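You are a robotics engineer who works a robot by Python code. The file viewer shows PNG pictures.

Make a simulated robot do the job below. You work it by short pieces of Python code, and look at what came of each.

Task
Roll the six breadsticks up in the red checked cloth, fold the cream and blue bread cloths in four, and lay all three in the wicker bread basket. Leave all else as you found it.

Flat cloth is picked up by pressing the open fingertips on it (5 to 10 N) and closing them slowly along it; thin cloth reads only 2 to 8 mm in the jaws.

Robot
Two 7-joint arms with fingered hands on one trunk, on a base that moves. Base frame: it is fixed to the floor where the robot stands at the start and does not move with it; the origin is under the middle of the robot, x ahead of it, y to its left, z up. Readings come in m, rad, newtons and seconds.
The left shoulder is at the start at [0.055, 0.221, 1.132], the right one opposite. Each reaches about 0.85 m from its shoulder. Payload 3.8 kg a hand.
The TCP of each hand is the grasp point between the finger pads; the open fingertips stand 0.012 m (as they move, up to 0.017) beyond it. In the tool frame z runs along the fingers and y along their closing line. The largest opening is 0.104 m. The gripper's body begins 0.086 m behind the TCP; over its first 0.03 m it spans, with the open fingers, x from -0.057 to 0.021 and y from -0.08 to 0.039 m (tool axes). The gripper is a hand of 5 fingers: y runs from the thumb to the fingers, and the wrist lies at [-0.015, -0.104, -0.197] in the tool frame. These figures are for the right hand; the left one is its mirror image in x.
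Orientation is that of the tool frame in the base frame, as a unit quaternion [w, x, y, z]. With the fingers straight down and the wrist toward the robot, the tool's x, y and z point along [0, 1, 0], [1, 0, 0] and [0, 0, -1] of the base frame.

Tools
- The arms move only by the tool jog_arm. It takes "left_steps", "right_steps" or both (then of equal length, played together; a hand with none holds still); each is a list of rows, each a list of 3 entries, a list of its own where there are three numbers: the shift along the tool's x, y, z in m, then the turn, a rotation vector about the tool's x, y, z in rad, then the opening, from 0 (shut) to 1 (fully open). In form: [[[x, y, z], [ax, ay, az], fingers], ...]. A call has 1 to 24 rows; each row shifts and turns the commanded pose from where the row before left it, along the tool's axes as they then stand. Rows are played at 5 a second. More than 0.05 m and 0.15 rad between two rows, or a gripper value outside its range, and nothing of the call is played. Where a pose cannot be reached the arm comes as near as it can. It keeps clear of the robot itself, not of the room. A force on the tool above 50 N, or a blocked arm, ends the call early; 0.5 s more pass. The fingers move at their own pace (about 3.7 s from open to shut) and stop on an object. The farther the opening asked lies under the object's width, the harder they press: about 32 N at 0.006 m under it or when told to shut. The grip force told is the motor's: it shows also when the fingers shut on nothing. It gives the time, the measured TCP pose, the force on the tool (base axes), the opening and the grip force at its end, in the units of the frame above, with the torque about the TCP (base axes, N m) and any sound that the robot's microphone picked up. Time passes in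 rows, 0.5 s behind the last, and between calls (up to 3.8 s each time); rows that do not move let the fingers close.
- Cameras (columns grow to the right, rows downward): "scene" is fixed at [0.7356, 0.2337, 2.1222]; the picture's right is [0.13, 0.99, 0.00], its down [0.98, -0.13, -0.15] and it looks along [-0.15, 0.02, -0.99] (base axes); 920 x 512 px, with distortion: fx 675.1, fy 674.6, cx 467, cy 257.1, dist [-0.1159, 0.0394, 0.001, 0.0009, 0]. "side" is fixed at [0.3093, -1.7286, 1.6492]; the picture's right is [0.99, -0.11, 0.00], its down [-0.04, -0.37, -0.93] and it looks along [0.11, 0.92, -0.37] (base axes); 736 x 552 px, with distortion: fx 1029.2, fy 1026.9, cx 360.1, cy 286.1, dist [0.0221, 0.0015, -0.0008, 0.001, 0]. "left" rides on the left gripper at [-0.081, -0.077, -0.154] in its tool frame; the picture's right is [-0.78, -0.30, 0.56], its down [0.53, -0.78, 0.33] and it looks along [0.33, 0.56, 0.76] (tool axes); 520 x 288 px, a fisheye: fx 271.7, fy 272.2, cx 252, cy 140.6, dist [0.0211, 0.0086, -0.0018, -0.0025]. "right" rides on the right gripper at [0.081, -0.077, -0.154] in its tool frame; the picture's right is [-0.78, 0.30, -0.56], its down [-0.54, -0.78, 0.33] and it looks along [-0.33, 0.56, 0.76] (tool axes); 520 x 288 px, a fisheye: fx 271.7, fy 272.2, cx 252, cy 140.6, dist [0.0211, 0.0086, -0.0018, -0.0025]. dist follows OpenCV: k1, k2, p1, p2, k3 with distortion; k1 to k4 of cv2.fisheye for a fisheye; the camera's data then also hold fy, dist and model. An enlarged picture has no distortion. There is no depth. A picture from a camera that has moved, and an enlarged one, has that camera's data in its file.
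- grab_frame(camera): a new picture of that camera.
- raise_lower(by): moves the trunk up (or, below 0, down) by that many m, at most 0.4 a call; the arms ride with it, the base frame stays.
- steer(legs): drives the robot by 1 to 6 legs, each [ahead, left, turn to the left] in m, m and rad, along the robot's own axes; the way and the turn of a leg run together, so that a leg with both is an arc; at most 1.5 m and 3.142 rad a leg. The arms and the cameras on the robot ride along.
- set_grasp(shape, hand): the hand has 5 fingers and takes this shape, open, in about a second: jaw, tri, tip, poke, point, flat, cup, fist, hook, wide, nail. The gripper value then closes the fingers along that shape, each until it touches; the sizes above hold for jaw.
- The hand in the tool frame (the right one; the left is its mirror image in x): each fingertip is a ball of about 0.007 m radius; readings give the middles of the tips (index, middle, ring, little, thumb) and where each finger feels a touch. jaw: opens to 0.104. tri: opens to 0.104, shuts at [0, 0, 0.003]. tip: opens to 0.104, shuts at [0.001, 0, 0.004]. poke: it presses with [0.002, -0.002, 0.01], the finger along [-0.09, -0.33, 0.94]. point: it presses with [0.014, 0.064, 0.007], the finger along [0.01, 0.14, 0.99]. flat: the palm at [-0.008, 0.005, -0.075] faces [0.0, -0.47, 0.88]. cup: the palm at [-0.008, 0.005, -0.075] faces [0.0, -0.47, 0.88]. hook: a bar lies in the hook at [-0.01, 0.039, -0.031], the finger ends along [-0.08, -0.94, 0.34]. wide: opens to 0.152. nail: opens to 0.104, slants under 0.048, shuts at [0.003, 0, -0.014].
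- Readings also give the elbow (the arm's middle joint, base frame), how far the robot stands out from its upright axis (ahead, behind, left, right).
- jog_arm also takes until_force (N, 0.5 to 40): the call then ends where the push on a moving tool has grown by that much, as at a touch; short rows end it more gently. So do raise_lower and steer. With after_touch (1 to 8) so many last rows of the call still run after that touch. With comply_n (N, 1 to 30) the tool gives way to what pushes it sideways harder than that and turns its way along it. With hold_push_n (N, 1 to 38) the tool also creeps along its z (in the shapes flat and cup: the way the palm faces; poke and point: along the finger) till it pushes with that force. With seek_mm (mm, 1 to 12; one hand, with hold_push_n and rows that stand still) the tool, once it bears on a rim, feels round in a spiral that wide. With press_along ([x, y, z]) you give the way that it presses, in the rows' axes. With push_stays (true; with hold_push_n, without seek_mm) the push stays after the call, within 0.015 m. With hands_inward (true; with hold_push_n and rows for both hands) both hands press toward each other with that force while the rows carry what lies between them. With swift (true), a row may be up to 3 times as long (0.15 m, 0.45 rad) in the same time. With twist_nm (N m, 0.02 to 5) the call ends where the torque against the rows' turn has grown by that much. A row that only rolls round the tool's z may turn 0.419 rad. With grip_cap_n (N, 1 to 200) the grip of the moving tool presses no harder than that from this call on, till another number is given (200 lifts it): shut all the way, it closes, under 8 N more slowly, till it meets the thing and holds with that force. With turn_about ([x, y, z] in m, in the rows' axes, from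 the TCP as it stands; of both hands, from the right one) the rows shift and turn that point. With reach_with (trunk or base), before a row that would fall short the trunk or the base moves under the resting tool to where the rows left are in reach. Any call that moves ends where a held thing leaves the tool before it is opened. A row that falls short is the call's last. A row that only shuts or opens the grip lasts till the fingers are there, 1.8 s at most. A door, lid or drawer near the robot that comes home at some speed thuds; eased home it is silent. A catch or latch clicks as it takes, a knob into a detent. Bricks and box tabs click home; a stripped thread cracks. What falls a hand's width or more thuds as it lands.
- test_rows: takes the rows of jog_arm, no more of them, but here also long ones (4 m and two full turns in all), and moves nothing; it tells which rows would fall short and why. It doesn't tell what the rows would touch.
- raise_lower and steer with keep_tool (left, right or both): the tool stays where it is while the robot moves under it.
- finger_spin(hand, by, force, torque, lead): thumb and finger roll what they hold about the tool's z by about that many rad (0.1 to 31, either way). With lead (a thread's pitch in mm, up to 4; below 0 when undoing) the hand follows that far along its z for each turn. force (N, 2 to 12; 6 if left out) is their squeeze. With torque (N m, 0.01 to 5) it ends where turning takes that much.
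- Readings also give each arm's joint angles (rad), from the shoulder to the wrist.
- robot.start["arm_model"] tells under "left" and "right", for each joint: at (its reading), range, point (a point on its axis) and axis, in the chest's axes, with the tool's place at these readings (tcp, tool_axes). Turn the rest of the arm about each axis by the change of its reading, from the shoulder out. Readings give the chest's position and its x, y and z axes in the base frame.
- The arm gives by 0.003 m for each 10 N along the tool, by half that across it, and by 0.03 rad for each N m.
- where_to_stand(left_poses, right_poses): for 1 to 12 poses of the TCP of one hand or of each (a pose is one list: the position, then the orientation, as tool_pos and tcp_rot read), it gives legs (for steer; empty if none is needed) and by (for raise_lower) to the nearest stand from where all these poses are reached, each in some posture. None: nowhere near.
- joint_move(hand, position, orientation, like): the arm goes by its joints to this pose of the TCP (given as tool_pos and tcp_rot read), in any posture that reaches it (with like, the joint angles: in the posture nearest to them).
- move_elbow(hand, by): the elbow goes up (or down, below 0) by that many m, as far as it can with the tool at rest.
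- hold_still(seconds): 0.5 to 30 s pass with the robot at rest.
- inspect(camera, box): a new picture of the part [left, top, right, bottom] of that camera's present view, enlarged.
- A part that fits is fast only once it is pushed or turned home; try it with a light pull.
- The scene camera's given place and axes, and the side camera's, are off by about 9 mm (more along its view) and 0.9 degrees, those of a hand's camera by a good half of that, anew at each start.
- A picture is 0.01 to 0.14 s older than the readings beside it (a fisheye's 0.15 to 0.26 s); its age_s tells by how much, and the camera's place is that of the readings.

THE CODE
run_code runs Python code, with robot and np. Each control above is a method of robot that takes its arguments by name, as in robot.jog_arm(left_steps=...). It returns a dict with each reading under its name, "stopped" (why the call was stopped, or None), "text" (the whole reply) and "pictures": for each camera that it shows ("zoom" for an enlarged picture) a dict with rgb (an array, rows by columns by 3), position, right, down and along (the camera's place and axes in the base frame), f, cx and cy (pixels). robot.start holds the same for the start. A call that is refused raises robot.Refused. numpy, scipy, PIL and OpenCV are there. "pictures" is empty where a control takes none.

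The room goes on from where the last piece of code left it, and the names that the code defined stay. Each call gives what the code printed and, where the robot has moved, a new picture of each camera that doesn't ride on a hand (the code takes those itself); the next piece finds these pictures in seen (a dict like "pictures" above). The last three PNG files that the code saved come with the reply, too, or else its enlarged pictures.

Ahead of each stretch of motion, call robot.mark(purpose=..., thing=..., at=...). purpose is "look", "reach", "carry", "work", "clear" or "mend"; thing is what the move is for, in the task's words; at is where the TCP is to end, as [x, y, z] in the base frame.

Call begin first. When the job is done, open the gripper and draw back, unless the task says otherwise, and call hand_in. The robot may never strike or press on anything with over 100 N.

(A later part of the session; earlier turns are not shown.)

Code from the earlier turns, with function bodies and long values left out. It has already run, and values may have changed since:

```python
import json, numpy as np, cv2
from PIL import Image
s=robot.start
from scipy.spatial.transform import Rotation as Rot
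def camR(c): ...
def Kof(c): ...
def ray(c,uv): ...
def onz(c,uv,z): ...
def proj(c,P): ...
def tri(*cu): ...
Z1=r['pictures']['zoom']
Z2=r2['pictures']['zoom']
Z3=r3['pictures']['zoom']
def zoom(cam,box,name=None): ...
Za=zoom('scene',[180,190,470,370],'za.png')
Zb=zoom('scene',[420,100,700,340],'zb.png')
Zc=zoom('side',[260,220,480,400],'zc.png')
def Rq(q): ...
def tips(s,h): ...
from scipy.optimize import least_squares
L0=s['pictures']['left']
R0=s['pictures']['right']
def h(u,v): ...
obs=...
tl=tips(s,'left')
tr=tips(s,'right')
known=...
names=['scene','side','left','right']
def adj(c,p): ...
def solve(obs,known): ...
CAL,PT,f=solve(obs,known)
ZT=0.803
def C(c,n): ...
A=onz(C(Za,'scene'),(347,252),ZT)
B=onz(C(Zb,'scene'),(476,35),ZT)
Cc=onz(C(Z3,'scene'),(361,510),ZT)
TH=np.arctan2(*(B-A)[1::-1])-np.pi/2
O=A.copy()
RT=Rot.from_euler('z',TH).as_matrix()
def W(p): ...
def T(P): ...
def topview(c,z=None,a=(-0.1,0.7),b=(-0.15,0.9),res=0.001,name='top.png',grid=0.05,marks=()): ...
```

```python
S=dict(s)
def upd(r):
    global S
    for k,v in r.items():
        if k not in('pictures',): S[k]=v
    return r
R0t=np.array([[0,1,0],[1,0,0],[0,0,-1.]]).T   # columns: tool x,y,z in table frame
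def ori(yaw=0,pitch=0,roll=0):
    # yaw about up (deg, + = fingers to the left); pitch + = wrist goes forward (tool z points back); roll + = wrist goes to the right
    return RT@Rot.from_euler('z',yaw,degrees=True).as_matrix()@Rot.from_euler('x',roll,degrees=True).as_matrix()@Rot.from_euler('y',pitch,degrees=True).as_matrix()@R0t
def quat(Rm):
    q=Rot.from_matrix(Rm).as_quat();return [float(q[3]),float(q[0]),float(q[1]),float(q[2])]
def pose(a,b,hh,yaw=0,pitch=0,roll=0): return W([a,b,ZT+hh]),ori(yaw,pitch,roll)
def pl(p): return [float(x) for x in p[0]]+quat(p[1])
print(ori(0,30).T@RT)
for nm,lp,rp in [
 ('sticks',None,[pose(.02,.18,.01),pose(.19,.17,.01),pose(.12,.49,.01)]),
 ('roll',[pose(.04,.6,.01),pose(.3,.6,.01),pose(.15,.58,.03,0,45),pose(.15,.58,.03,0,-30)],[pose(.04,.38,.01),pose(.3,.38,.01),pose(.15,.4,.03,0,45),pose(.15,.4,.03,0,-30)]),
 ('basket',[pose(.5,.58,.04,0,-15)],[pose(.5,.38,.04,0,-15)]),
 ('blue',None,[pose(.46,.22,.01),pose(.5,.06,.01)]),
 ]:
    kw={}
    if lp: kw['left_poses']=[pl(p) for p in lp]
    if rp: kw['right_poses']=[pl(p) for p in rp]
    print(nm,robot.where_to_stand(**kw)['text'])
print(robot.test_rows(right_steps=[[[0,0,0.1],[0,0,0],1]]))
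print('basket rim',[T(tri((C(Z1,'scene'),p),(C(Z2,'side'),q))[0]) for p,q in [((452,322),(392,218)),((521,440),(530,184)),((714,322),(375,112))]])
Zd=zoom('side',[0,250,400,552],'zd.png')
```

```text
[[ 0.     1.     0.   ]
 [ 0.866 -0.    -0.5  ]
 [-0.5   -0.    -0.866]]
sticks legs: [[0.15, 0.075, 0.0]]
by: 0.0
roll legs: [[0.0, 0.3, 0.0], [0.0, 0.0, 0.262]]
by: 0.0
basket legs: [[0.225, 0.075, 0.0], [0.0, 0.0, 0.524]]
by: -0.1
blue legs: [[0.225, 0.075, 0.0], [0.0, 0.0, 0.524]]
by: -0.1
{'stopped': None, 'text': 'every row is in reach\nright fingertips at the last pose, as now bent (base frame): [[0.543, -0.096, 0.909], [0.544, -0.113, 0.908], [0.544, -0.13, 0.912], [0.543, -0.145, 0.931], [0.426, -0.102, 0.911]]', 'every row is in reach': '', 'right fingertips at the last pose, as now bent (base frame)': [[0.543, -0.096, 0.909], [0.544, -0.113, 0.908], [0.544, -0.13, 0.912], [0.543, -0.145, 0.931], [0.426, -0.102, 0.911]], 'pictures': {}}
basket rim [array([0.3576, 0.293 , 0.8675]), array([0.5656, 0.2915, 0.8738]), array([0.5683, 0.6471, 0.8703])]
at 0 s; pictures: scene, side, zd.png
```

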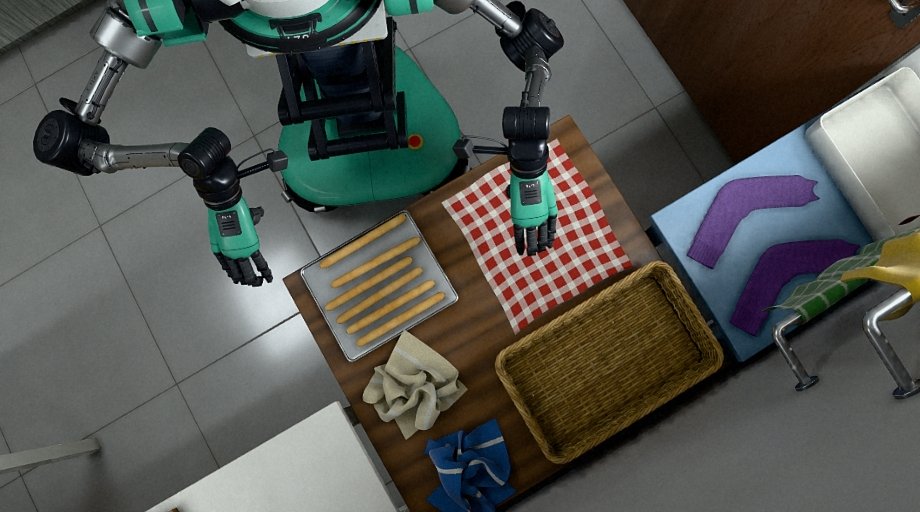

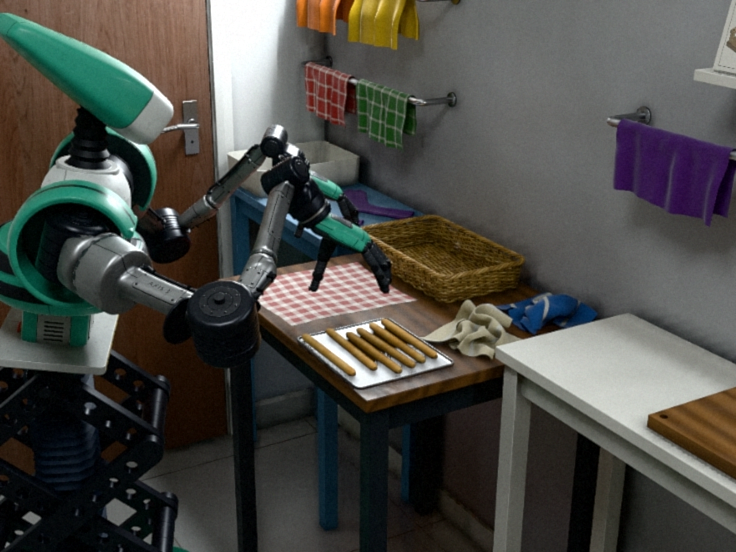

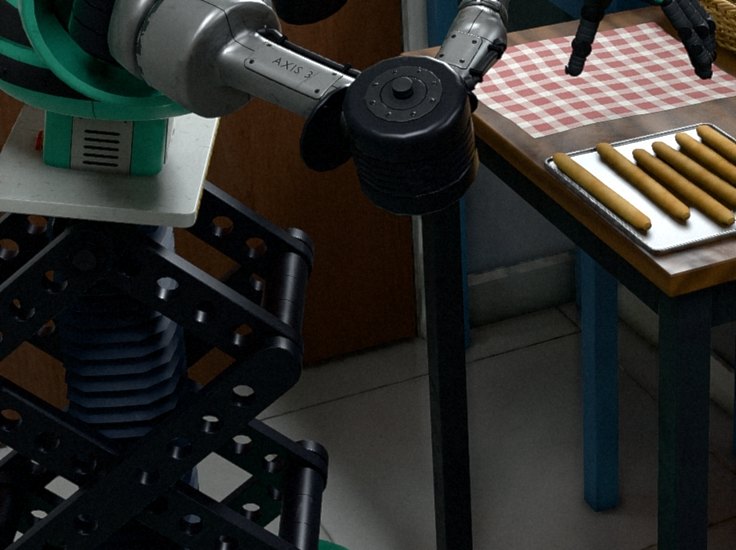

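```python
AM=s['arm_model']
def fk(hd,q,pts=False):
    m=AM[hd];Rm=np.eye(3);t=np.zeros(3);P=[];Ax=[]
    for i in range(7):
        ax=np.array(m['axis'][i]);ax=ax/np.linalg.norm(ax);p=np.array(m['point'][i])
        P.append(Rm@p+t);Ax.append(Rm@ax)
        Ri=Rot.from_rotvec(ax*(q[i]-m['at'][i])).as_matrix()
        t=Rm@(p-Ri@p)+t;Rm=Rm@Ri
    pos=Rm@np.array(m['tcp'])+t;Rr=Rm@np.array(m['tool_axes']).T
    return (pos,Rr,np.array(P),np.array(Ax)) if pts else (pos,Rr)
def chest(stand):
    a,b,yaw,dz=stand
    Rb=RT@Rot.from_euler('z',yaw,degrees=True).as_matrix()
    return W([a,b,0])+Rb@np.array([0.0174,0.0016,1.1377+dz]),Rb@np.array(s['chest axes']).T
def ik(hd,p,stand,q0=None,it=80):
    cp,cR=chest(stand);pt=cR.T@(p[0]-cp);Rt=cR.T@p[1]
    m=AM[hd];lo,hi=np.array(m['range']).T;q=np.array(m['at'] if q0 is None else q0,float)
    for k in range(it):
        pos,Rr,P,Ax=fk(hd,q,True)
        e=np.r_[pt-pos,0.25*Rot.from_matrix(Rt@Rr.T).as_rotvec()]
        J=np.r_[np.cross(Ax,pos-P).T,0.25*Ax.T]
        Ji=J.T@np.linalg.inv(J@J.T+1e-4*np.eye(6))
        u=(2*q-lo-hi)/(hi-lo);g=-u**5*0.3*(k<it-10)
        dq=Ji@e+(np.eye(7)-Ji@J)@g
        dq*=min(1,0.3/np.abs(dq).max());q=np.clip(q+dq,lo,hi)
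    return q,np.linalg.norm(e),np.min(np.minimum(q-lo,hi-q)),T(cp+cR@P[3])
sc=C(s['pictures']['scene'],'scene')
print('base',onz(sc,[(292,195),(330,205),(370,203),(420,192),(455,170),(458,130),(280,150)],0.2))
print('scissor',tri((sc,(405,143)),(C(Zd,'side'),(300,240))),tri((sc,(312,152)),(C(Zd,'side'),(280,360))))
print('wrist off',[ (np.array(AM[hd]['point'][5])-AM[hd]['tcp'])@np.array(AM[hd]['tool_axes']).T for hd in AM])
tests=[('right',(.02,.18,.01,0,0)),('right',(.19,.17,.01,0,0)),('right',(.12,.49,.01,0,0)),('right',(.12,.49,.07,0,0)),('right',(.04,.38,.01,0,0)),('right',(.3,.38,.01,0,0)),('right',(.15,.39,.03,0,45)),('right',(.15,.39,.03,0,-30)),('left',(.04,.6,.01,0,0)),('left',(.3,.6,.01,0,0)),('left',(.15,.59,.03,0,45)),('left',(.15,.59,.03,0,-30)),('right',(.45,.39,.04,0,-15)),('left',(.45,.59,.04,0,-15))]
for st in [(-.36,.45,0,0),(-.36,.45,0,.1),(-.3,.47,0,0),(-.3,.47,0,.1),(-.36,.49,0,0.05)]:
    print(st)
    for hd,p in tests:
        q,e,mg,el=ik(hd,pose(*p),st);print('  ',hd,p,round(e,3),round(mg,2),q.round(2),el.round(2))
```

```text
base [[ 0.1709 -0.2383  0.2   ]
 [ 0.2171 -0.1273  0.2   ]
 [ 0.2273 -0.0083  0.2   ]
 [ 0.2141  0.1425  0.2   ]
 [ 0.161   0.2537  0.2   ]
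 [ 0.0381  0.2785  0.2   ]
 [ 0.0255 -0.2635  0.2   ]]
scissor (array([0.1854, 0.1486, 0.7076]), [0.0457, 0.0457]) (array([ 0.1727, -0.0662,  0.6847]), [0.0422, 0.0422])
wrist off [array([ 0.015 , -0.1044, -0.1973]), array([-0.015 , -0.1044, -0.1972])]
(-0.36, 0.45, 0, 0)
   right (0.02, 0.18, 0.01, 0, 0) 0.0 0.03 [ 0.7   1.64 -1.05  2.48 -2.61  0.91 -1.88] [-0.29 -0.06  1.13]
   right (0.19, 0.17, 0.01, 0, 0) 0.0 0.57 [ 1.4   1.19 -1.54  1.88 -2.3   0.9  -2.19] [-0.18 -0.03  1.09]
   right (0.12, 0.49, 0.01, 0, 0) 0.0 0.55 [ 1.78  0.29 -1.97  1.86 -2.32  1.26 -1.34] [-0.02  0.17  1.14]
   right (0.12, 0.49, 0.07, 0, 0) 0.0 0.6 [ 1.91  0.32 -1.91  1.91 -2.18  1.3  -1.39] [-0.02  0.16  1.17]
   right (0.04, 0.38, 0.01, 0, 0) 0.0 0.18 [ 1.67  0.76 -1.95  2.33 -2.56  1.39 -1.36] [-0.07  0.05  1.11]
   right (0.3, 0.38, 0.01, 0, 0) 0.0 0.69 [ 1.66  0.41 -1.84  1.29 -2.17  0.93 -1.96] [-0.03  0.14  1.11]
   right (0.15, 0.39, 0.03, 0, 45) 0.0 0.52 [ 1.65  0.36 -1.7   1.2  -1.48  1.49 -2.31] [-0.02  0.15  1.1 ]
   right (0.15, 0.39, 0.03, 0, -30) 0.009 0.0 [ 2.08  0.27 -2.52  2.14 -2.86  1.38 -0.68] [-0.03  0.17  1.21]
   left (0.04, 0.6, 0.01, 0, 0) 0.0 0.09 [ 0.37  0.88 -0.68  2.43  0.29 -1.51  1.01] [-0.24  0.89  0.94]
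   left (0.3, 0.6, 0.01, 0, 0) 0.0 0.79 [ 1.02  0.46 -0.83  1.38  0.5  -1.22  0.64] [-0.08  0.78  0.97]
   left (0.15, 0.59, 0.03, 0, 45) 0.0 0.46 [ 1.58  0.56 -1.59  1.3   1.57 -1.54  0.74] [-0.04  0.8   1.09]
   left (0.15, 0.59, 0.03, 0, -30) 0.0 0.28 [ 0.08  0.45 -0.44  2.23 -0.34 -0.99  0.74] [-0.3   0.79  0.86]
   right (0.45, 0.39, 0.04, 0, -15) 0.014 0.29 [ 1.57 -0.06 -1.95  0.33 -1.89  0.53 -2.34] [-0.03  0.32  1.07]
   left (0.45, 0.59, 0.04, 0, -15) 0.0 0.4 [ 1.37  0.07 -0.86  0.44  0.47 -0.65  0.45] [-0.02  0.67  1.05]
(-0.36, 0.45, 0, 0.1)
   right (0.02, 0.18, 0.01, 0, 0) 0.021 0.0 [ 0.25  1.4  -0.86  2.27 -2.86  0.85 -1.82] [-0.28 -0.05  1.16]
   right (0.19, 0.17, 0.01, 0, 0) 0.0 0.36 [ 1.2   1.08 -1.55  1.7  -2.51  0.73 -2.08] [-0.16 -0.01  1.15]
   right (0.12, 0.49, 0.01, 0, 0) 0.0 0.34 [ 1.57  0.23 -2.06  1.68 -2.52  1.17 -1.27] [-0.02  0.19  1.17]
   right (0.12, 0.49, 0.07, 0, 0) 0.0 0.46 [ 1.7   0.27 -2.01  1.8  -2.4   1.23 -1.31] [-0.02  0.18  1.21]
   right (0.04, 0.38, 0.01, 0, 0) 0.0 0.05 [ 1.45  0.68 -2.05  2.13 -2.81  1.29 -1.28] [-0.07  0.07  1.15]
   right (0.3, 0.38, 0.01, 0, 0) 0.0 0.58 [ 1.49  0.31 -1.89  1.08 -2.28  0.77 -1.9 ] [-0.03  0.17  1.15]
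   right (0.15, 0.39, 0.03, 0, 45) 0.0 0.61 [ 1.44  0.28 -1.68  1.02 -1.61  1.37 -2.39] [-0.03  0.18  1.15]
   right (0.15, 0.39, 0.03, 0, -30) 0.038 0.0 [ 1.85  0.08 -2.57  1.9  -2.86  1.39 -0.49] [-0.01  0.22  1.24]
   left (0.04, 0.6, 0.01, 0, 0) 0.0 0.3 [-0.02  0.56 -0.47  2.22 -0.02 -1.26  0.72] [-0.32  0.82  0.98]
   left (0.3, 0.6, 0.01, 0, 0) 0.0 0.75 [ 0.87  0.35 -0.76  1.18  0.35 -1.01  0.59] [-0.1   0.75  1.03]
   left (0.15, 0.59, 0.03, 0, 45) 0.0 0.55 [ 1.32  0.48 -1.46  1.13  1.36 -1.46  0.65] [-0.05  0.78  1.13]
   left (0.15, 0.59, 0.03, 0, -30) 0.0 0.53 [-0.01  0.4  -0.46  1.98 -0.56 -0.72  0.93] [-0.32  0.77  0.96]
   right (0.45, 0.39, 0.04, 0, -15) 0.042 0.15 [ 1.49 -0.07 -2.42  0.36 -1.86  0.33 -1.92] [-0.04  0.29  1.12]
   left (0.45, 0.59, 0.04, 0, -15) 0.028 0.32 [ 1.39  0.08 -1.83  0.35  0.97 -0.35  0.9 ] [-0.03  0.63  1.12]
(-0.3, 0.47, 0, 0)
   right (0.02, 0.18, 0.01, 0, 0) 0.071 0.0 [ 1.05  1.9  -1.55  2.51 -2.75  0.78 -1.85] [-0.29 -0.04  1.17]
   right (0.19, 0.17, 0.01, 0, 0) 0.0 0.42 [ 1.12  1.39 -1.3   2.09 -2.36  0.9  -2.18] [-0.17 -0.03  1.09]
   right (0.12, 0.49, 0.01, 0, 0) 0.0 0.42 [ 1.83  0.35 -2.03  2.09 -2.36  1.34 -1.18] [0.04 0.18 1.15]
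   right (0.12, 0.49, 0.07, 0, 0) 0.0 0.36 [ 1.96  0.38 -1.95  2.15 -2.2   1.37 -1.23] [0.03 0.17 1.19]
   right (0.04, 0.38, 0.01, 0, 0) 0.01 0.0 [ 1.64  0.84 -2.02  2.51 -2.67  1.49 -1.28] [-0.03  0.05  1.1 ]
   right (0.3, 0.38, 0.01, 0, 0) 0.0 0.56 [ 1.65  0.6  -1.82  1.63 -2.3   1.03 -1.82] [0.01 0.11 1.11]
   right (0.15, 0.39, 0.03, 0, 45) 0.0 0.55 [ 1.66  0.56 -1.72  1.56 -1.51  1.46 -2.15] [0.02 0.12 1.11]
   right (0.15, 0.39, 0.03, 0, -30) 0.014 0.0 [ 2.14  0.22 -2.57  2.34 -2.86  1.53 -0.53] [0.03 0.2  1.22]
   left (0.04, 0.6, 0.01, 0, 0) 0.035 0.0 [-0.04  0.57 -0.5   2.51 -0.05 -1.61  0.74] [-0.27  0.84  0.88]
   left (0.3, 0.6, 0.01, 0, 0) 0.0 0.69 [ 0.93  0.56 -0.88  1.66  0.47 -1.32  0.8 ] [-0.05  0.83  0.96]
   left (0.15, 0.59, 0.03, 0, 45) 0.0 0.49 [ 1.58  0.67 -1.62  1.6   1.56 -1.52  0.93] [0.   0.85 1.09]
   left (0.15, 0.59, 0.03, 0, -30) 0.0 0.13 [-0.08  0.46 -0.51  2.38 -0.51 -1.03  0.81] [-0.28  0.81  0.87]
   right (0.45, 0.39, 0.04, 0, -15) 0.0 0.51 [ 1.68  0.3  -1.9   1.03 -2.35  0.71 -1.87] [0.04 0.19 1.11]
   left (0.45, 0.59, 0.04, 0, -15) 0.0 0.68 [ 1.13  0.28 -0.84  1.08  0.29 -0.93  0.67] [0.   0.75 0.99]
(-0.3, 0.47, 0, 0.1)
   right (0.02, 0.18, 0.01, 0, 0) 0.087 0.0 [ 0.59  1.62 -1.37  2.41 -2.86  0.79 -1.55] [-0.23 -0.04  1.22]
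   right (0.19, 0.17, 0.01, 0, 0) 0.0 0.25 [ 0.9   1.25 -1.3   1.91 -2.61  0.75 -2.07] [-0.16 -0.02  1.15]
   right (0.12, 0.49, 0.01, 0, 0) 0.0 0.27 [ 1.6   0.28 -2.13  1.91 -2.59  1.28 -1.12] [0.04 0.19 1.18]
   right (0.12, 0.49, 0.07, 0, 0) 0.0 0.4 [ 1.73  0.32 -2.08  2.03 -2.46  1.32 -1.15] [0.04 0.18 1.22]
   right (0.04, 0.38, 0.01, 0, 0) 0.016 0.0 [ 1.54  0.69 -2.25  2.31 -2.86  1.37 -1.1 ] [-0.01  0.08  1.17]
   right (0.3, 0.38, 0.01, 0, 0) 0.0 0.39 [ 1.48  0.51 -1.87  1.44 -2.47  0.89 -1.73] [0.01 0.13 1.16]
   right (0.15, 0.39, 0.03, 0, 45) 0.0 0.66 [ 1.44  0.5  -1.71  1.41 -1.67  1.34 -2.21] [0.01 0.14 1.15]
   right (0.15, 0.39, 0.03, 0, -30) 0.06 0.0 [ 1.86  0.07 -2.57  2.09 -2.86  1.56 -0.4 ] [0.05 0.25 1.25]
   left (0.04, 0.6, 0.01, 0, 0) 0.0 0.16 [-0.19  0.56 -0.53  2.35 -0.19 -1.27  0.79] [-0.31  0.84  0.98]
   left (0.3, 0.6, 0.01, 0, 0) 0.0 0.81 [ 0.7   0.41 -0.74  1.48  0.25 -1.13  0.69] [-0.08  0.79  1.01]
   left (0.15, 0.59, 0.03, 0, 45) 0.0 0.57 [ 1.31  0.6  -1.52  1.46  1.35 -1.44  0.86] [-0.01  0.83  1.13]
   left (0.15, 0.59, 0.03, 0, -30) 0.0 0.4 [-0.15  0.44 -0.53  2.11 -0.74 -0.78  1.05] [-0.3   0.8   0.97]
   right (0.45, 0.39, 0.04, 0, -15) 0.0 0.4 [ 1.48  0.15 -1.96  0.74 -2.46  0.54 -1.77] [0.04 0.23 1.15]
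   left (0.45, 0.59, 0.04, 0, -15) 0.0 0.59 [ 1.06  0.19 -0.88  0.81  0.19 -0.68  0.74] [-0.    0.72  1.07]
(-0.36, 0.49, 0, 0.05)
   right (0.02, 0.18, 0.01, 0, 0) 0.0 0.1 [ 0.72  1.65 -1.23  2.34 -2.76  0.73 -1.83] [-0.29 -0.02  1.18]
   right (0.19, 0.17, 0.01, 0, 0) 0.0 0.54 [ 1.29  1.21 -1.54  1.76 -2.33  0.74 -2.25] [-0.18  0.01  1.13]
   right (0.12, 0.49, 0.01, 0, 0) 0.0 0.38 [ 1.65  0.41 -2.    1.87 -2.49  1.22 -1.35] [-0.03  0.18  1.15]
   right (0.12, 0.49, 0.07, 0, 0) 0.0 0.51 [ 1.77  0.45 -1.94  1.96 -2.35  1.27 -1.39] [-0.03  0.17  1.18]
   right (0.04, 0.38, 0.01, 0, 0) 0.0 0.09 [ 1.4   0.92 -1.87  2.3  -2.77  1.31 -1.48] [-0.12  0.06  1.11]
   right (0.3, 0.38, 0.01, 0, 0) 0.0 0.62 [ 1.57  0.47 -1.85  1.26 -2.24  0.83 -1.98] [-0.04  0.16  1.13]
   right (0.15, 0.39, 0.03, 0, 45) 0.0 0.58 [ 1.54  0.44 -1.69  1.19 -1.56  1.43 -2.38] [-0.03  0.17  1.13]
   right (0.15, 0.39, 0.03, 0, -30) 0.044 0.0 [ 2.02  0.25 -2.57  2.09 -2.86  1.36 -0.54] [-0.02  0.21  1.24]
   left (0.04, 0.6, 0.01, 0, 0) 0.0 0.22 [ 0.11  0.48 -0.58  2.3  -0.05 -1.48  0.74] [-0.29  0.83  0.91]
   left (0.3, 0.6, 0.01, 0, 0) 0.0 0.74 [ 0.98  0.34 -0.87  1.26  0.39 -1.14  0.69] [-0.08  0.79  1.  ]
   left (0.15, 0.59, 0.03, 0, 45) 0.0 0.51 [ 1.46  0.43 -1.54  1.19  1.47 -1.5   0.76] [-0.04  0.81  1.11]
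   left (0.15, 0.59, 0.03, 0, -30) 0.0 0.43 [ 0.11  0.39 -0.58  2.08 -0.53 -0.93  0.9 ] [-0.29  0.81  0.9 ]
   right (0.45, 0.39, 0.04, 0, -15) 0.02 0.34 [ 1.53  0.01 -2.13  0.37 -1.82  0.4  -2.26] [-0.03  0.33  1.09]
   left (0.45, 0.59, 0.04, 0, -15) 0.021 0.0 [ 1.42 -0.15 -1.36  0.03  0.87 -0.41  0.52] [-0.03  0.68  1.09]
at 0 s; pictures: none, as the robot has not moved
```

```python
print('door foot',T(onz(sc,[(625,3),(735,160)],0.0)))
print('handle',T(tri((sc,(900,10)),(C(s['pictures']['side'],'side'),(191,127)))[0]))
st=(-.38,.45,0,0.0)
QR=[0.5,0.7,-0.3,2.1,0.5,-1.5,0.6]
for hd,p in tests+[('right',(.066,.18,.12,0,0)),('right',(.02,.18,.07,0,0))]:
    q,e,mg,el=ik(hd,pose(*p),st,QR if hd=='right' else None);print('  ',hd,p,round(e,3),round(mg,2),q.round(2),el.round(2))
def sticks(c,z,a=(0,0.22),b=(0.03,0.30),show=None):
    res=0.0005
    im=topview(c,z,a,b,res,None,0).astype(float)
    m=((im[...,0]-im[...,2]>55)&(im[...,0]>125)&(im[...,1]>0.6*im[...,0])).astype('u1')
    m=cv2.morphologyEx(m,cv2.MORPH_OPEN,np.ones((5,5),'u1'))
    n,lab=cv2.connectedComponents(m);out=[]
    for i in range(1,n):
        yy,xx=np.nonzero(lab==i)
        if len(yy)<4000: continue
        P=np.c_[a[1]-yy*res,b[1]-xx*res];c0=P.mean(0);u,sv,vt=np.linalg.svd(P-c0,full_matrices=False);d=vt[0]*np.sign(vt[0][1])
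        t=(P-c0)@d;mid=np.abs(t)<0.05
        out.append((c0[0],c0[1],np.degrees(np.arctan2(-d[0],d[1])),np.ptp(t),mid.sum()*res*res/0.1))
    if show: Image.fromarray(im.astype('u1')).save(show)
    return np.array(sorted(out))
print(sticks(C(Za,'scene'),ZT+0.011))
print(sticks(C(R0,'right'),ZT+0.011))
Ze=zoom('side',[295,315,400,395],'ze.png')
```

```text
door foot [[-0.4547  1.3305  0.    ]
 [ 0.2102  1.3372  0.    ]]
handle [0.1858 1.2713 1.0174]
   right (0.02, 0.18, 0.01, 0, 0) 0.0 0.09 [-0.27  1.2   0.05  2.42  0.57 -1.12  0.87] [-0.34 -0.04  1.02]
   right (0.19, 0.17, 0.01, 0, 0) 0.0 0.72 [ 0.68  0.92 -0.6   1.8   0.69 -1.16  0.59] [-0.21  0.01  0.98]
   right (0.12, 0.49, 0.01, 0, 0) 0.0 0.44 [ 1.1   0.32 -1.28  1.79  0.37 -1.56  1.27] [-0.09  0.17  0.97]
   right (0.12, 0.49, 0.07, 0, 0) 0.0 0.48 [ 1.5   0.37 -1.52  1.84  0.72 -1.52  1.47] [-0.05  0.15  1.07]
   right (0.04, 0.38, 0.01, 0, 0) 0.0 0.24 [ 0.72  0.68 -1.03  2.27  0.25 -1.63  1.16] [-0.18  0.07  0.93]
   right (0.3, 0.38, 0.01, 0, 0) 0.0 0.69 [ 1.18  0.29 -1.03  1.17  0.51 -1.18  0.77] [-0.07  0.17  1.  ]
   right (0.15, 0.39, 0.03, 0, 45) 0.0 0.45 [ 1.57  0.31 -1.57  1.06  1.56 -1.56  0.76] [-0.04  0.17  1.09]
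   right (0.15, 0.39, 0.03, 0, -30) 0.0 0.43 [ 0.32  0.36 -0.71  2.08 -0.46 -1.13  0.89] [-0.26  0.14  0.86]
   left (0.04, 0.6, 0.01, 0, 0) 0.0 0.15 [ 0.46  0.88 -0.72  2.36  0.33 -1.49  1.01] [-0.24  0.88  0.95]
   left (0.3, 0.6, 0.01, 0, 0) 0.0 0.81 [ 1.07  0.41 -0.83  1.26  0.51 -1.18  0.6 ] [-0.09  0.77  0.98]
   left (0.15, 0.59, 0.03, 0, 45) 0.0 0.45 [ 1.57  0.5  -1.57  1.17  1.56 -1.56  0.67] [-0.06  0.79  1.09]
   left (0.15, 0.59, 0.03, 0, -30) 0.0 0.34 [ 0.15  0.44 -0.45  2.17 -0.31 -0.99  0.74] [-0.3   0.79  0.86]
   right (0.45, 0.39, 0.04, 0, -15) 0.033 0.3 [ 1.45 -0.06 -1.27  0.33  0.6  -0.61  0.72] [-0.05  0.32  1.08]
   left (0.45, 0.59, 0.04, 0, -15) 0.019 0.35 [ 1.47  0.09 -1.37  0.38  0.85 -0.56  0.57] [-0.04  0.62  1.07]
   right (0.066, 0.18, 0.12, 0, 0) 0.0 0.15 [ 0.54  1.44 -0.39  2.36  0.99 -1.23  0.9 ] [-0.28 -0.06  1.1 ]
   right (0.02, 0.18, 0.07, 0, 0) 0.0 0.02 [-0.28  1.25  0.26  2.49  0.77 -1.23  0.85] [-0.33 -0.05  1.04]
[[ 0.0179  0.1755  0.9157  0.1966  0.0156]
 [ 0.0682  0.1772 -1.936   0.1968  0.0151]
 [ 0.0986  0.1459  0.0237  0.197   0.0142]
 [ 0.1297  0.1552  1.854   0.1972  0.0137]
 [ 0.1608  0.1645 -0.1629  0.198   0.0146]
 [ 0.1919  0.1686 -0.155   0.1975  0.0158]]
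[[ 0.0198  0.169   0.1821  0.178   0.0139]
 [ 0.0699  0.1756 -2.4828  0.1933  0.0136]
 [ 0.1006  0.145  -0.4121  0.1955  0.0125]
 [ 0.1319  0.1554  1.5382  0.1957  0.0117]
 [ 0.163   0.1659 -0.363   0.1955  0.0127]
 [ 0.1937  0.1698 -0.408   0.1965  0.0133]]
at 0 s; pictures: ze.png
```

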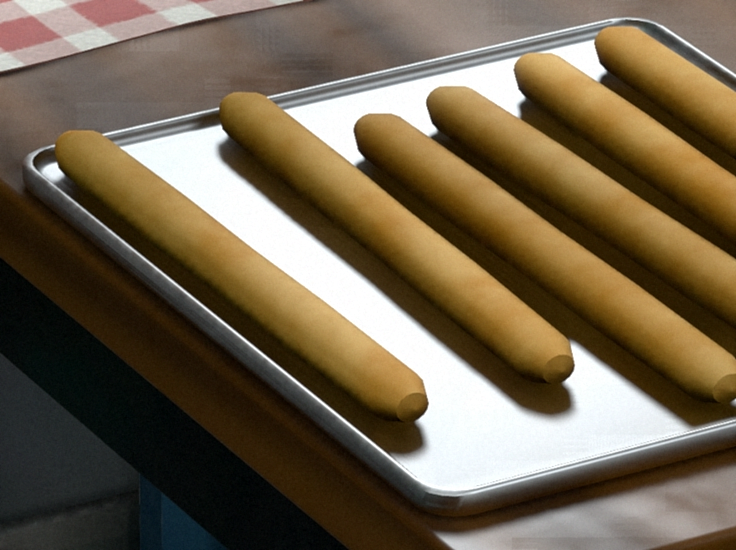

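```python
from scipy.interpolate import PchipInterpolator
CMD={}
def meas(hd): return np.array(S[hd+'_tool_pos']),Rq(S[hd+'_tcp_rot'])
OPEN={'left':1.0,'right':1.0}
def sync(*hs):
    for hd in hs or ('left','right'): CMD[hd]=meas(hd)
def ypr(Rm):
    e=Rot.from_matrix(RT.T@Rm@R0t.T).as_euler('ZXY',degrees=True);return np.array([e[0],e[2],e[1]])
def tp(hd,cmd=False):
    p,Rm=CMD[hd] if cmd else meas(hd);t=T(p);t[2]-=ZT;return np.r_[t,ypr(Rm)]
def rep(*hs):
    for hd in hs or ('left','right'):
        print(hd[0].upper(),tp(hd)[:3].round(4),tp(hd)[3:].round(1),'gap',S[hd+'_finger_gap'],'grip',S[hd+'_finger_force'],'F',(np.array(S[hd+'_contact_force'])@RT).round(1),'q',np.round(S[hd+'_joint angles'],2).tolist())
def ttips(hd): return T(tips(S,hd))-[0,0,ZT]
def mkrows(L=None,Rr=None,v=0.04,w=0.13,n=None):
    # waypoints: (a,b,h,yaw,pitch,roll,gap_m or None)
    W_={k:x for k,x in(('left',L),('right',Rr)) if x};K=len(next(iter(W_.values())))
    PS={}
    for hd,ws in W_.items():
        PS[hd]=[CMD[hd]]+[pose(*x[:6]) for x in ws]
    ns=[]
    for k in range(K):
        vv=v[k] if np.ndim(v) else v
        m=max(max(np.linalg.norm(P[k+1][0]-P[k][0])/vv,Rot.from_matrix(P[k+1][1]@P[k][1].T).magnitude()/w) for P in PS.values())
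        ns.append(max(1,int(np.ceil(m-1e-6)),n[k] if n else 1))
    for tries in range(30):
        t=np.r_[0,np.cumsum(ns)];out={};ends={};bad=None
        for hd,P in PS.items():
            Y=np.array([np.r_[T(p),Rot.from_matrix(Rm@P[0][1].T).as_rotvec()] for p,Rm in P])
            Yi=PchipInterpolator(t,Y)(np.arange(t[-1]+1))
            ps=W(Yi[:,:3]);Rs=[Rot.from_rotvec(y).as_matrix()@P[0][1] for y in Yi[:,3:]]
            rows=[];g=OPEN[hd]
            for i in range(t[-1]):
                k=np.searchsorted(t,i,side='right')-1
                gg=W_[hd][k][6] if len(W_[hd][k])>6 else None
                if gg is not None: g=float(np.clip(gg/0.104,0,1))
                d=Rs[i].T@(ps[i+1]-ps[i]);rv=Rot.from_matrix(Rs[i].T@Rs[i+1]).as_rotvec()
                if np.linalg.norm(d)>0.0495 or np.linalg.norm(rv)>0.148: bad=k
                rows.append([d.tolist(),rv.tolist(),g])
            out[hd]=rows;ends[hd]=(P[-1],g)
        if bad is None: return out,ends
        ns[bad]+=1
def check(L=None,Rr=None,**kw):
    out,_=mkrows(L,Rr,**kw);print(len(next(iter(out.values()))),'rows:',robot.test_rows(**{k+'_steps':x[:24] for k,x in out.items()})['text'].split('fingertips at')[0])
LAST=None
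def move(L=None,Rr=None,v=0.04,w=0.13,n=None,quiet=False,**kw):
    global LAST
    out,ends=mkrows(L,Rr,v,w,n);N=len(next(iter(out.values())))
    parts=int(np.ceil(N/24));cut=np.linspace(0,N,parts+1).round().astype(int)
    for i in range(parts):
        r=upd(robot.jog_arm(**{k+'_steps':x[cut[i]:cut[i+1]] for k,x in out.items()},**kw));LAST=r
        for hd in out: OPEN[hd]=out[hd][cut[i+1]-1][2]
        if r['stopped']: print('STOPPED',r['stopped']);break
    for hd in out:
        CMD[hd]=ends[hd][0];m=meas(hd)
        e=np.linalg.norm(m[0]-CMD[hd][0]);ea=Rot.from_matrix(m[1]@CMD[hd][1].T).magnitude()
        if r['stopped'] or 'hold_push_n' in kw or e>0.004 or ea>0.03:
            if not r['stopped'] and 'hold_push_n' not in kw: print('OFF',hd,round(e,4),round(ea,3))
            sync(hd)
    for ln in r['text'].split('\n'):
        if any(x in ln.lower() for x in('sound','short','heard','left the','slip','lost')): print('>>',ln)
    if not quiet: rep(*out)
    return r
def mark(purpose,thing,a,b,hh): robot.mark(purpose=purpose,thing=thing,at=[float(x) for x in W([a,b,ZT+hh])])
def drive(a,b,yaw=0,**kw):
    x,y,th=S['robot x, y, heading'];tg=W([a,b,0])[:2];dth=TH+np.radians(yaw)-th
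    d=Rot.from_euler('z',-th).as_matrix()[:2,:2]@(tg-[x,y])
    if abs(dth)>1e-4:
        V=np.array([[np.sin(dth),-(1-np.cos(dth))],[1-np.cos(dth),np.sin(dth)]])/dth;d=np.linalg.solve(V,d)
    r=upd(robot.steer(legs=[[float(d[0]),float(d[1]),float(dth)]],**kw));sync()
    x,y,th=S['robot x, y, heading'];print('stand',T([x,y,0])[:2],np.degrees(th-TH).round(1),r['stopped']);return r
def stand():
    x,y,th=S['robot x, y, heading'];t=T([x,y,0]);return (t[0],t[1],np.degrees(th-TH),S['chest position'][2]-1.1377)
mark('reach','breadstick',0.068,0.177,0.10)
drive(-0.405,0.45)
rep()
p=pose(0.068,0.177,0.10,-2)
q,e,mg,el=ik('right',p,stand(),QR);print(q,e,mg,el)
try:
    r=upd(robot.joint_move(hand='right',position=[float(x) for x in p[0]],orientation=quat(p[1]),like=[float(x) for x in q]));print(r['text']);sync()
except robot.Refused as ex: print('refused',ex)
```

```text
stand [-0.4009  0.4545] 0.8 None
L [0.0795 0.8049 0.1536] [ 1.4 -0.   0.2] gap 0.1037 grip 0.1 F [ 0.1 -0.  -0.1] q [0.45, 0.73, 0.17, 2.11, 0.74, -1.73, 0.25]
R [0.0826 0.3566 0.2094] [0.9 0.2 0.1] gap 0.1037 grip 0.0 F [-0.   0.2 -0.2] q [1.44, 0.75, -1.02, 2.14, -2.2, 1.75, -2.01]
[ 0.5485  1.3793 -0.4441  2.2812  0.9136 -1.2226  0.8992] 3.4374282368429215e-16 0.23204608679111027 [-0.2867 -0.0478  1.0789]
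time_s: 7.0
left_tool_pos: [0.2754, 0.6438, 0.9569]
left_tcp_rot: [-0.002, 0.542, 0.84, 0.001]
left_contact_force: [0.1, 0.0, -0.1]
left_ft_torque: [0.0, 0.01, 0.0]
left_finger_gap: 0.1037
left_finger_force: 0.2
left_shape: jaw
left_fingertips: [[-0.0057, 0.058, 0.0037], [0.0117, 0.0591, 0.0035], [0.0286, 0.0602, 0.0001], [0.0426, 0.0569, -0.0183], [0.0, -0.0587, 0.0019]]
left_joint angles: [0.454, 0.73, 0.166, 2.114, 0.742, -1.733, 0.248]
left_elbow: [-0.0678, 0.5719, 0.9351]
right_tool_pos: [0.5092, 0.0631, 0.9026]
right_tcp_rot: [0.0, 0.565, 0.825, 0.002]
right_contact_force: [0.2, -0.1, -0.1]
right_ft_torque: [0.02, 0.01, 0.01]
right_finger_gap: 0.1037
right_finger_force: 0.0
right_shape: jaw
right_fingertips: [[0.0059, 0.0582, 0.0023], [-0.0111, 0.0589, 0.004], [-0.0285, 0.0595, -0.0002], [-0.0435, 0.0569, -0.0196], [-0.0001, -0.0587, 0.0018]]
right_joint angles: [0.546, 1.314, -0.428, 2.271, 0.883, -1.265, 0.88]
right_elbow: [0.273, -0.2828, 1.0629]
trunk travel left (down, up): [-0.211, 0.245]
robot x, y, heading: [-0.0304, 0.1342, 0.416]
stands out: [0.56, 0.35, 0.49, 0.58]
chest position: [-0.0178, 0.1357, 1.1381]
chest axes: [[0.9035, 0.3986, -0.1575], [-0.4037, 0.9149, 0.0], [0.1441, 0.0636, 0.9875]]
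at 7 s; pictures: scene, side
```

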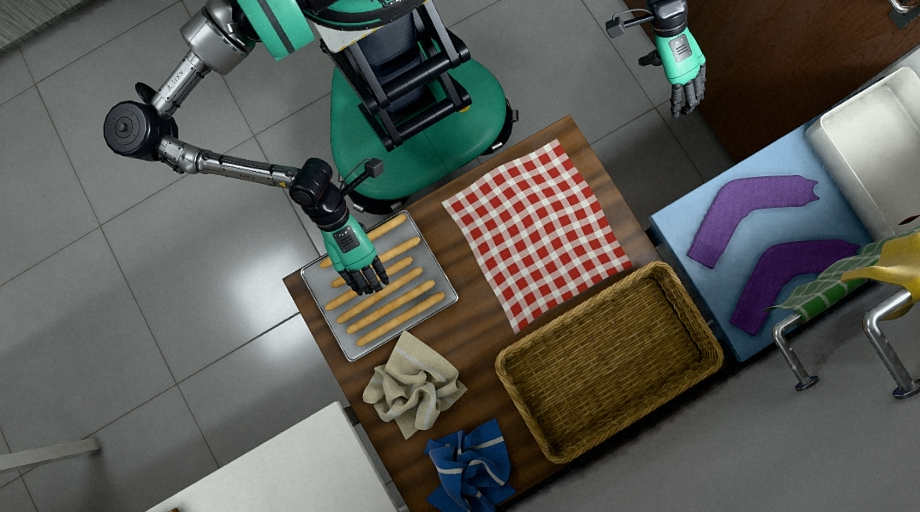

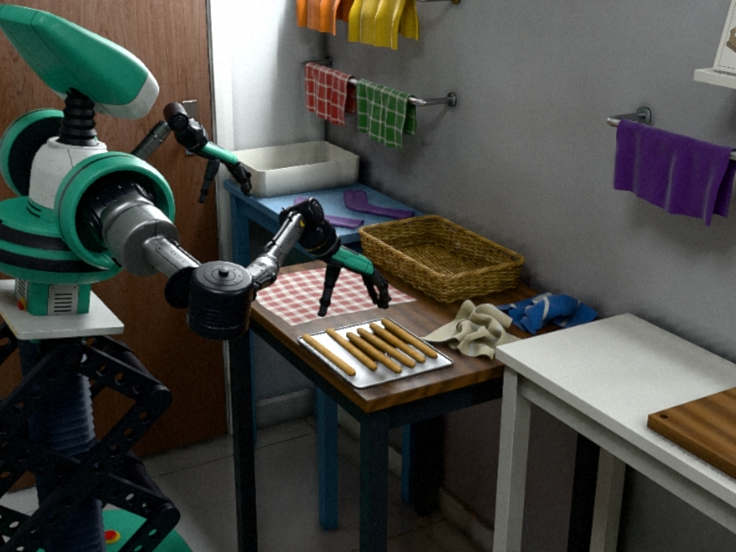

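```python
def grab(cam,name=None,scale=2,marks=None):
    c=C(robot.grab_frame(camera=cam)['pictures'][cam],cam)
    if name:
        im=cv2.resize(c['rgb'],None,fx=scale,fy=scale,interpolation=cv2.INTER_CUBIC)
        if marks is not None:
            for u in np.atleast_2d(proj(c,marks)): cv2.circle(im,(int((u[0]+.5)*scale),int((u[1]+.5)*scale)),3,(255,0,255),1)
        Image.fromarray(im).save(name)
    return c
def zat(cam,P,half,name=None,marks=None):
    # enlarged picture round base point P
    c0=robot.grab_frame(camera=cam)['pictures'][cam];H,Wd=c0['rgb'].shape[:2]
    u=proj(C(c0,cam),P);hw=half;hh=half*H/Wd
    x0=np.clip(u[0]-hw,0,Wd-2*hw);y0=np.clip(u[1]-hh,0,H-2*hh)
    z=C(zoom(cam,[x0,y0,x0+2*hw,y0+2*hh]),cam)
    if name:
        im=z['rgb'].copy()
        if marks is not None:
            for u in np.atleast_2d(proj(z,marks)): cv2.circle(im,(int(u[0]),int(u[1])),3,(255,0,255),1)
        Image.fromarray(im).save(name)
    return z
def WT(a,b,hh=0): return W([a,b,ZT+hh])
move(Rr=[(0.066,0.181,0.04,-2,0,0,0.022)],n=[12],grip_cap_n=6)
print(S['right_fingertips']);print(ttips('right'))
c=grab('right','r.png',2,tips(S,'right'))
print(sticks(c,ZT+0.011))
z=zat('side',WT(0.07,0.18,0.03),62,'z.png',tips(S,'right'))
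```

```text
R [0.0662 0.1805 0.0398] [-1.9  0.1 -0.3] gap 0.0218 grip 0.1 F [-0.3 -0.1  0.1] q [0.45, 1.27, -0.51, 2.23, 0.72, -1.18, 0.92]
[[0.0057, 0.0175, 0.0037], [-0.0111, 0.0177, 0.0044], [-0.027, 0.0188, 0.0009], [-0.0425, 0.0202, -0.0118], [0.0009, -0.0184, 0.0019]]
[[0.0839 0.1856 0.0361]
 [0.0836 0.1688 0.0354]
 [0.0841 0.1529 0.039 ]
 [0.085  0.1374 0.0518]
 [0.0479 0.182  0.0379]]
[[ 0.0197  0.1931  0.3737  0.1835  0.0128]
 [ 0.0713  0.2261 -2.5231  0.1038  0.0115]
 [ 0.1609  0.2129 -0.9151  0.095   0.0107]
 [ 0.1908  0.2043 -1.4244  0.123   0.0123]]
at 10 s; pictures: scene, side, r.png, z.png
```

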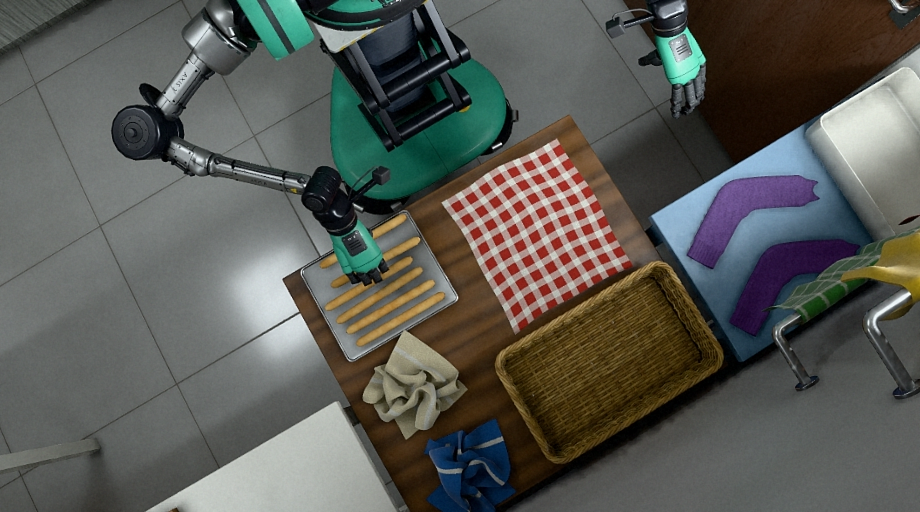

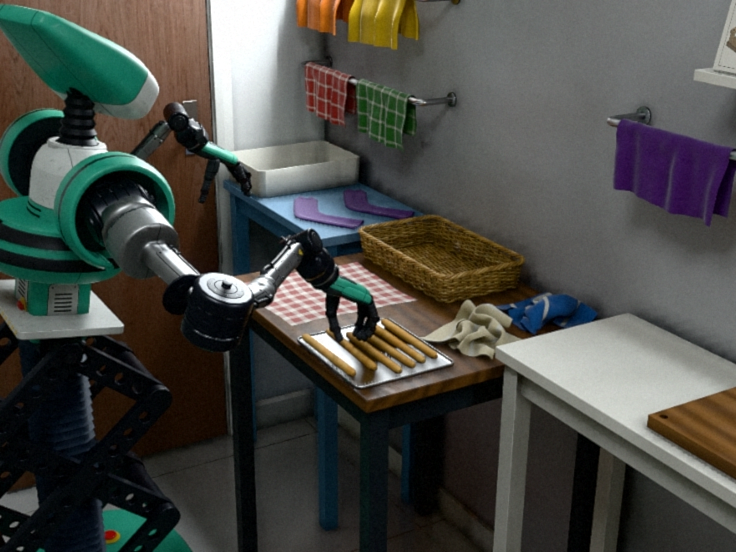

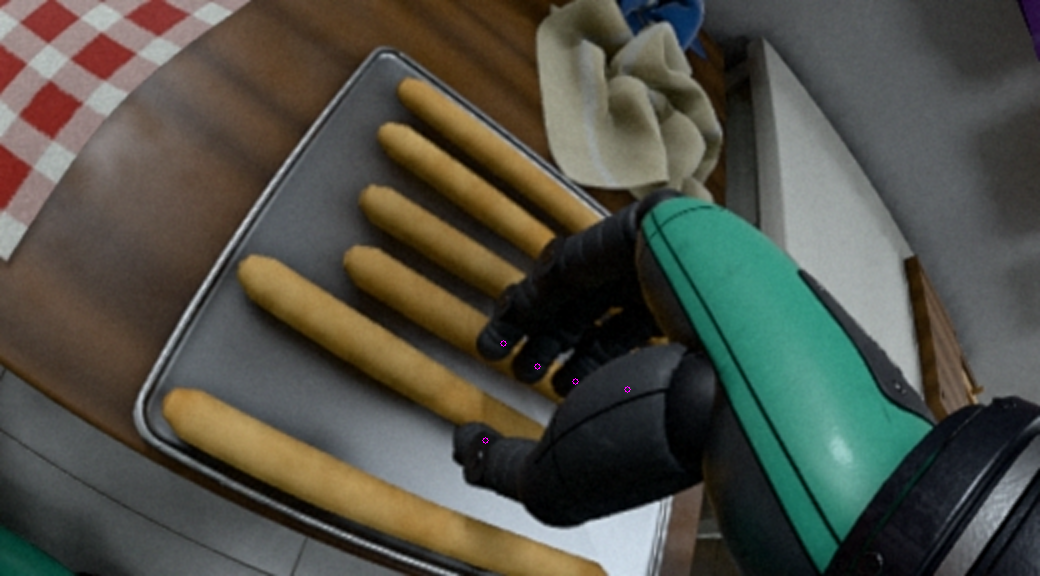

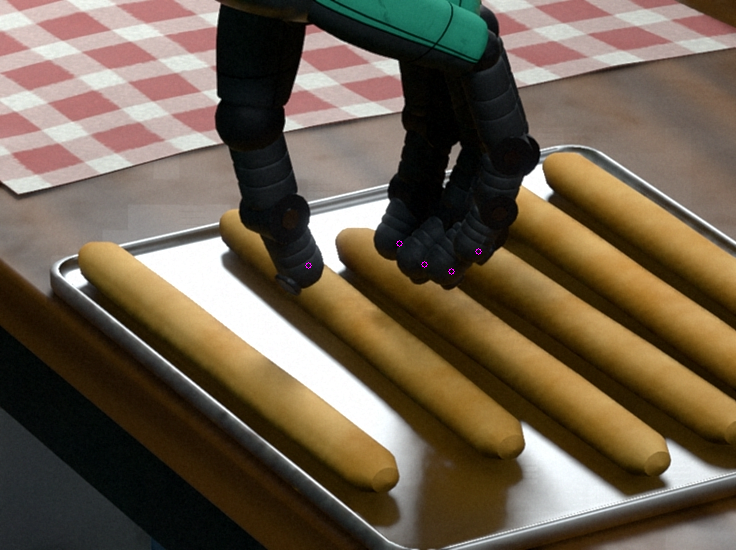

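```python
r=move(Rr=[(0.067,0.181,0.021,-2,0,0,0.022),(0.067,0.181,0.007,-2,0,0,0.022)],n=[4,12],until_force=2.0)
print(r['text'])
print(ttips('right'))
c=grab('right','r.png',2,tips(S,'right'))
z=zat('side',WT(0.07,0.18,0.02),62,'z.png',tips(S,'right'))
```

```text
STOPPED stopped in row 7 (right hand): the force on the tool changed by as much as was asked; the commanded pose now lies on the row's line, as far along as the tool got
R [0.0667 0.1806 0.0202] [-1.9  0.1 -0.5] gap 0.0226 grip 0.1 F [-0.1  0.1  0.3] q [0.42, 1.24, -0.53, 2.21, 0.66, -1.14, 0.93]
time_s: 11.6
left_tool_pos: [0.2753, 0.6438, 0.957]
left_tcp_rot: [-0.002, 0.542, 0.84, 0.001]
left_contact_force: [0.2, 0.2, -0.5]
left_ft_torque: [-0.02, -0.01, -0.02]
left_finger_gap: 0.1037
left_finger_force: 0.0
left_shape: jaw
left_fingertips: [[-0.0057, 0.058, 0.0037], [0.0117, 0.0591, 0.0035], [0.0286, 0.0602, 0.0001], [0.0426, 0.0569, -0.0183], [0.0, -0.0587, 0.0019]]
left_joint angles: [0.454, 0.73, 0.166, 2.114, 0.742, -1.733, 0.248]
left_elbow: [-0.0678, 0.5719, 0.9351]
right_tool_pos: [0.5069, 0.0655, 0.8232]
right_tcp_rot: [0.003, 0.566, 0.825, -0.003]
right_contact_force: [-0.1, 0.1, 0.3]
right_ft_torque: [-0.01, 0.01, 0.01]
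right_finger_gap: 0.0226
right_finger_force: 0.1
right_shape: jaw
right_fingertips: [[0.0057, 0.0175, 0.0037], [-0.0106, 0.0185, 0.0037], [-0.027, 0.0188, 0.0009], [-0.0425, 0.0202, -0.0118], [0.0009, -0.0184, 0.0019]]
right_joint angles: [0.421, 1.244, -0.531, 2.21, 0.665, -1.143, 0.927]
right_elbow: [0.265, -0.2779, 1.0352]
right joints allow a turn about the tool's z of: [1.047, -3.665]
trunk travel left (down, up): [-0.211, 0.245]
robot x, y, heading: [-0.0304, 0.1342, 0.416]
stands out: [0.56, 0.35, 0.49, 0.57]
chest position: [-0.0179, 0.1357, 1.138]
chest axes: [[0.9035, 0.3986, -0.1574], [-0.4037, 0.9149, 0.0], [0.144, 0.0636, 0.9875]]
stopped in row 7 (right hand): the force on the tool changed by as much as was asked; the commanded pose now lies on the row's line, as far along as the tool got
[[0.0844 0.1857 0.0164]
 [0.0849 0.1694 0.0166]
 [0.0846 0.153  0.0195]
 [0.0855 0.1376 0.0323]
 [0.0484 0.1822 0.0183]]
at 12 s; pictures: scene, side, r.png, z.png
```

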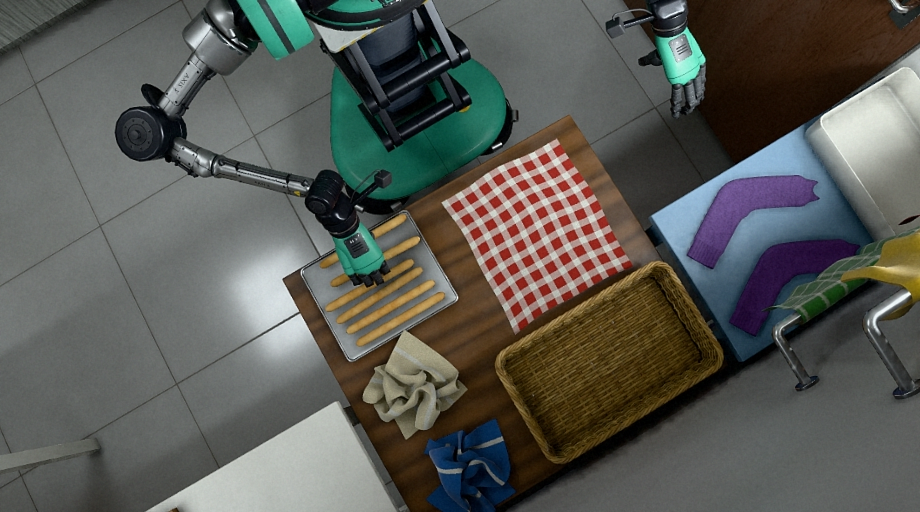

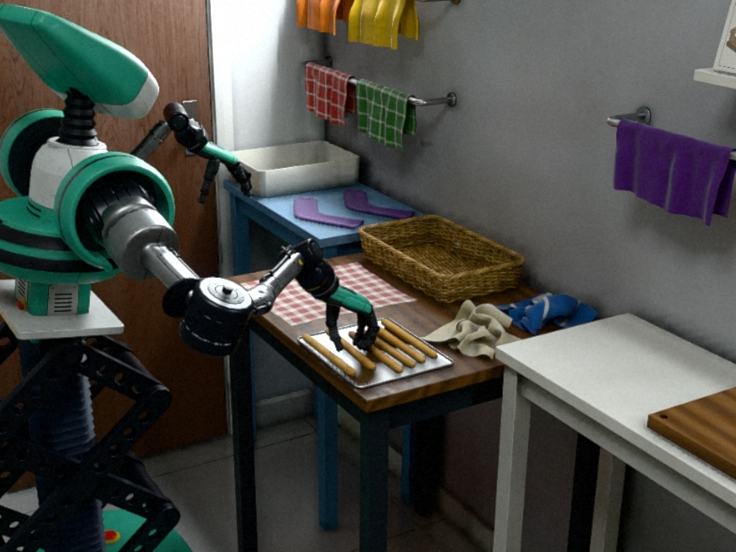

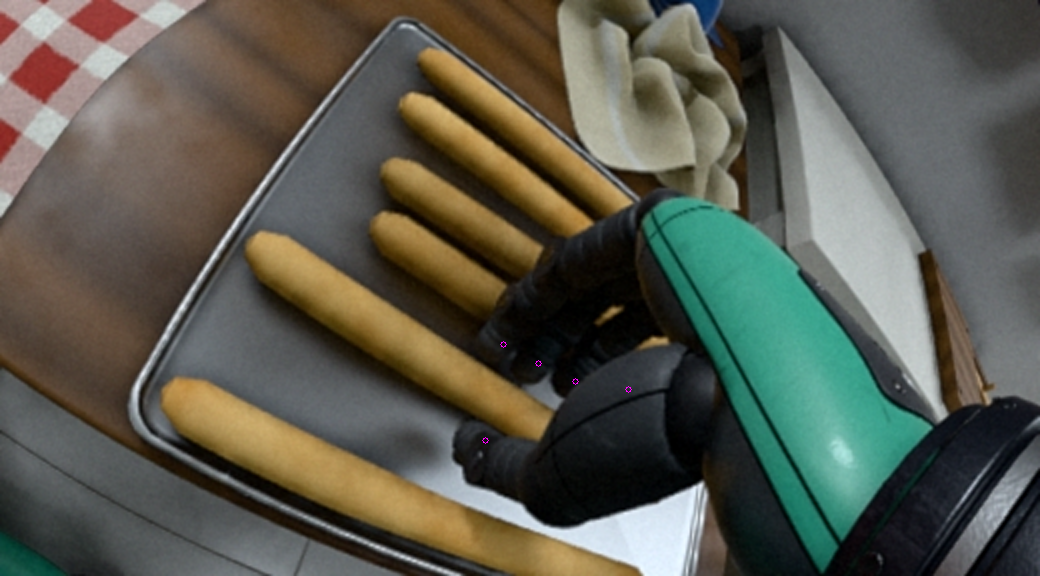

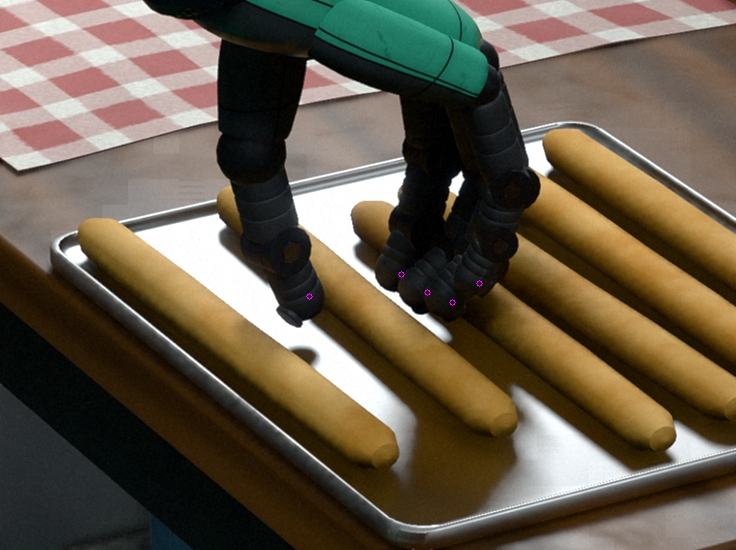

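```python
r=move(Rr=[(0.0645,0.181,0.016,-2,0,0,0.022),(0.0645,0.181,0.007,-2,0,0,0.022)],n=[3,8],until_force=3.0)
print([l for l in r['text'].split('\n') if 'touch' in l])
print(ttips('right'))
z=zat('side',WT(0.07,0.18,0.02),62,'z.png',tips(S,'right'))
```

```text
STOPPED stopped in row 3 (right hand): the force on the tool changed by as much as was asked; the commanded pose now lies on the row's line, as far along as the tool got
R [0.0652 0.1815 0.0202] [-1.9  0.2  0.3] gap 0.0216 grip 0.1 F [ 0.1 -0.1  1.8] q [0.41, 1.25, -0.52, 2.21, 0.68, -1.13, 0.93]
['right_touch: [-, [-0.0107, 0.0325, 0.0024], -, -, -]']
[[0.0829 0.1866 0.0165]
 [0.083  0.1691 0.0167]
 [0.0831 0.1539 0.0191]
 [0.084  0.1383 0.0317]
 [0.0469 0.183  0.0184]]
at 13 s; pictures: scene, side, z.png
```

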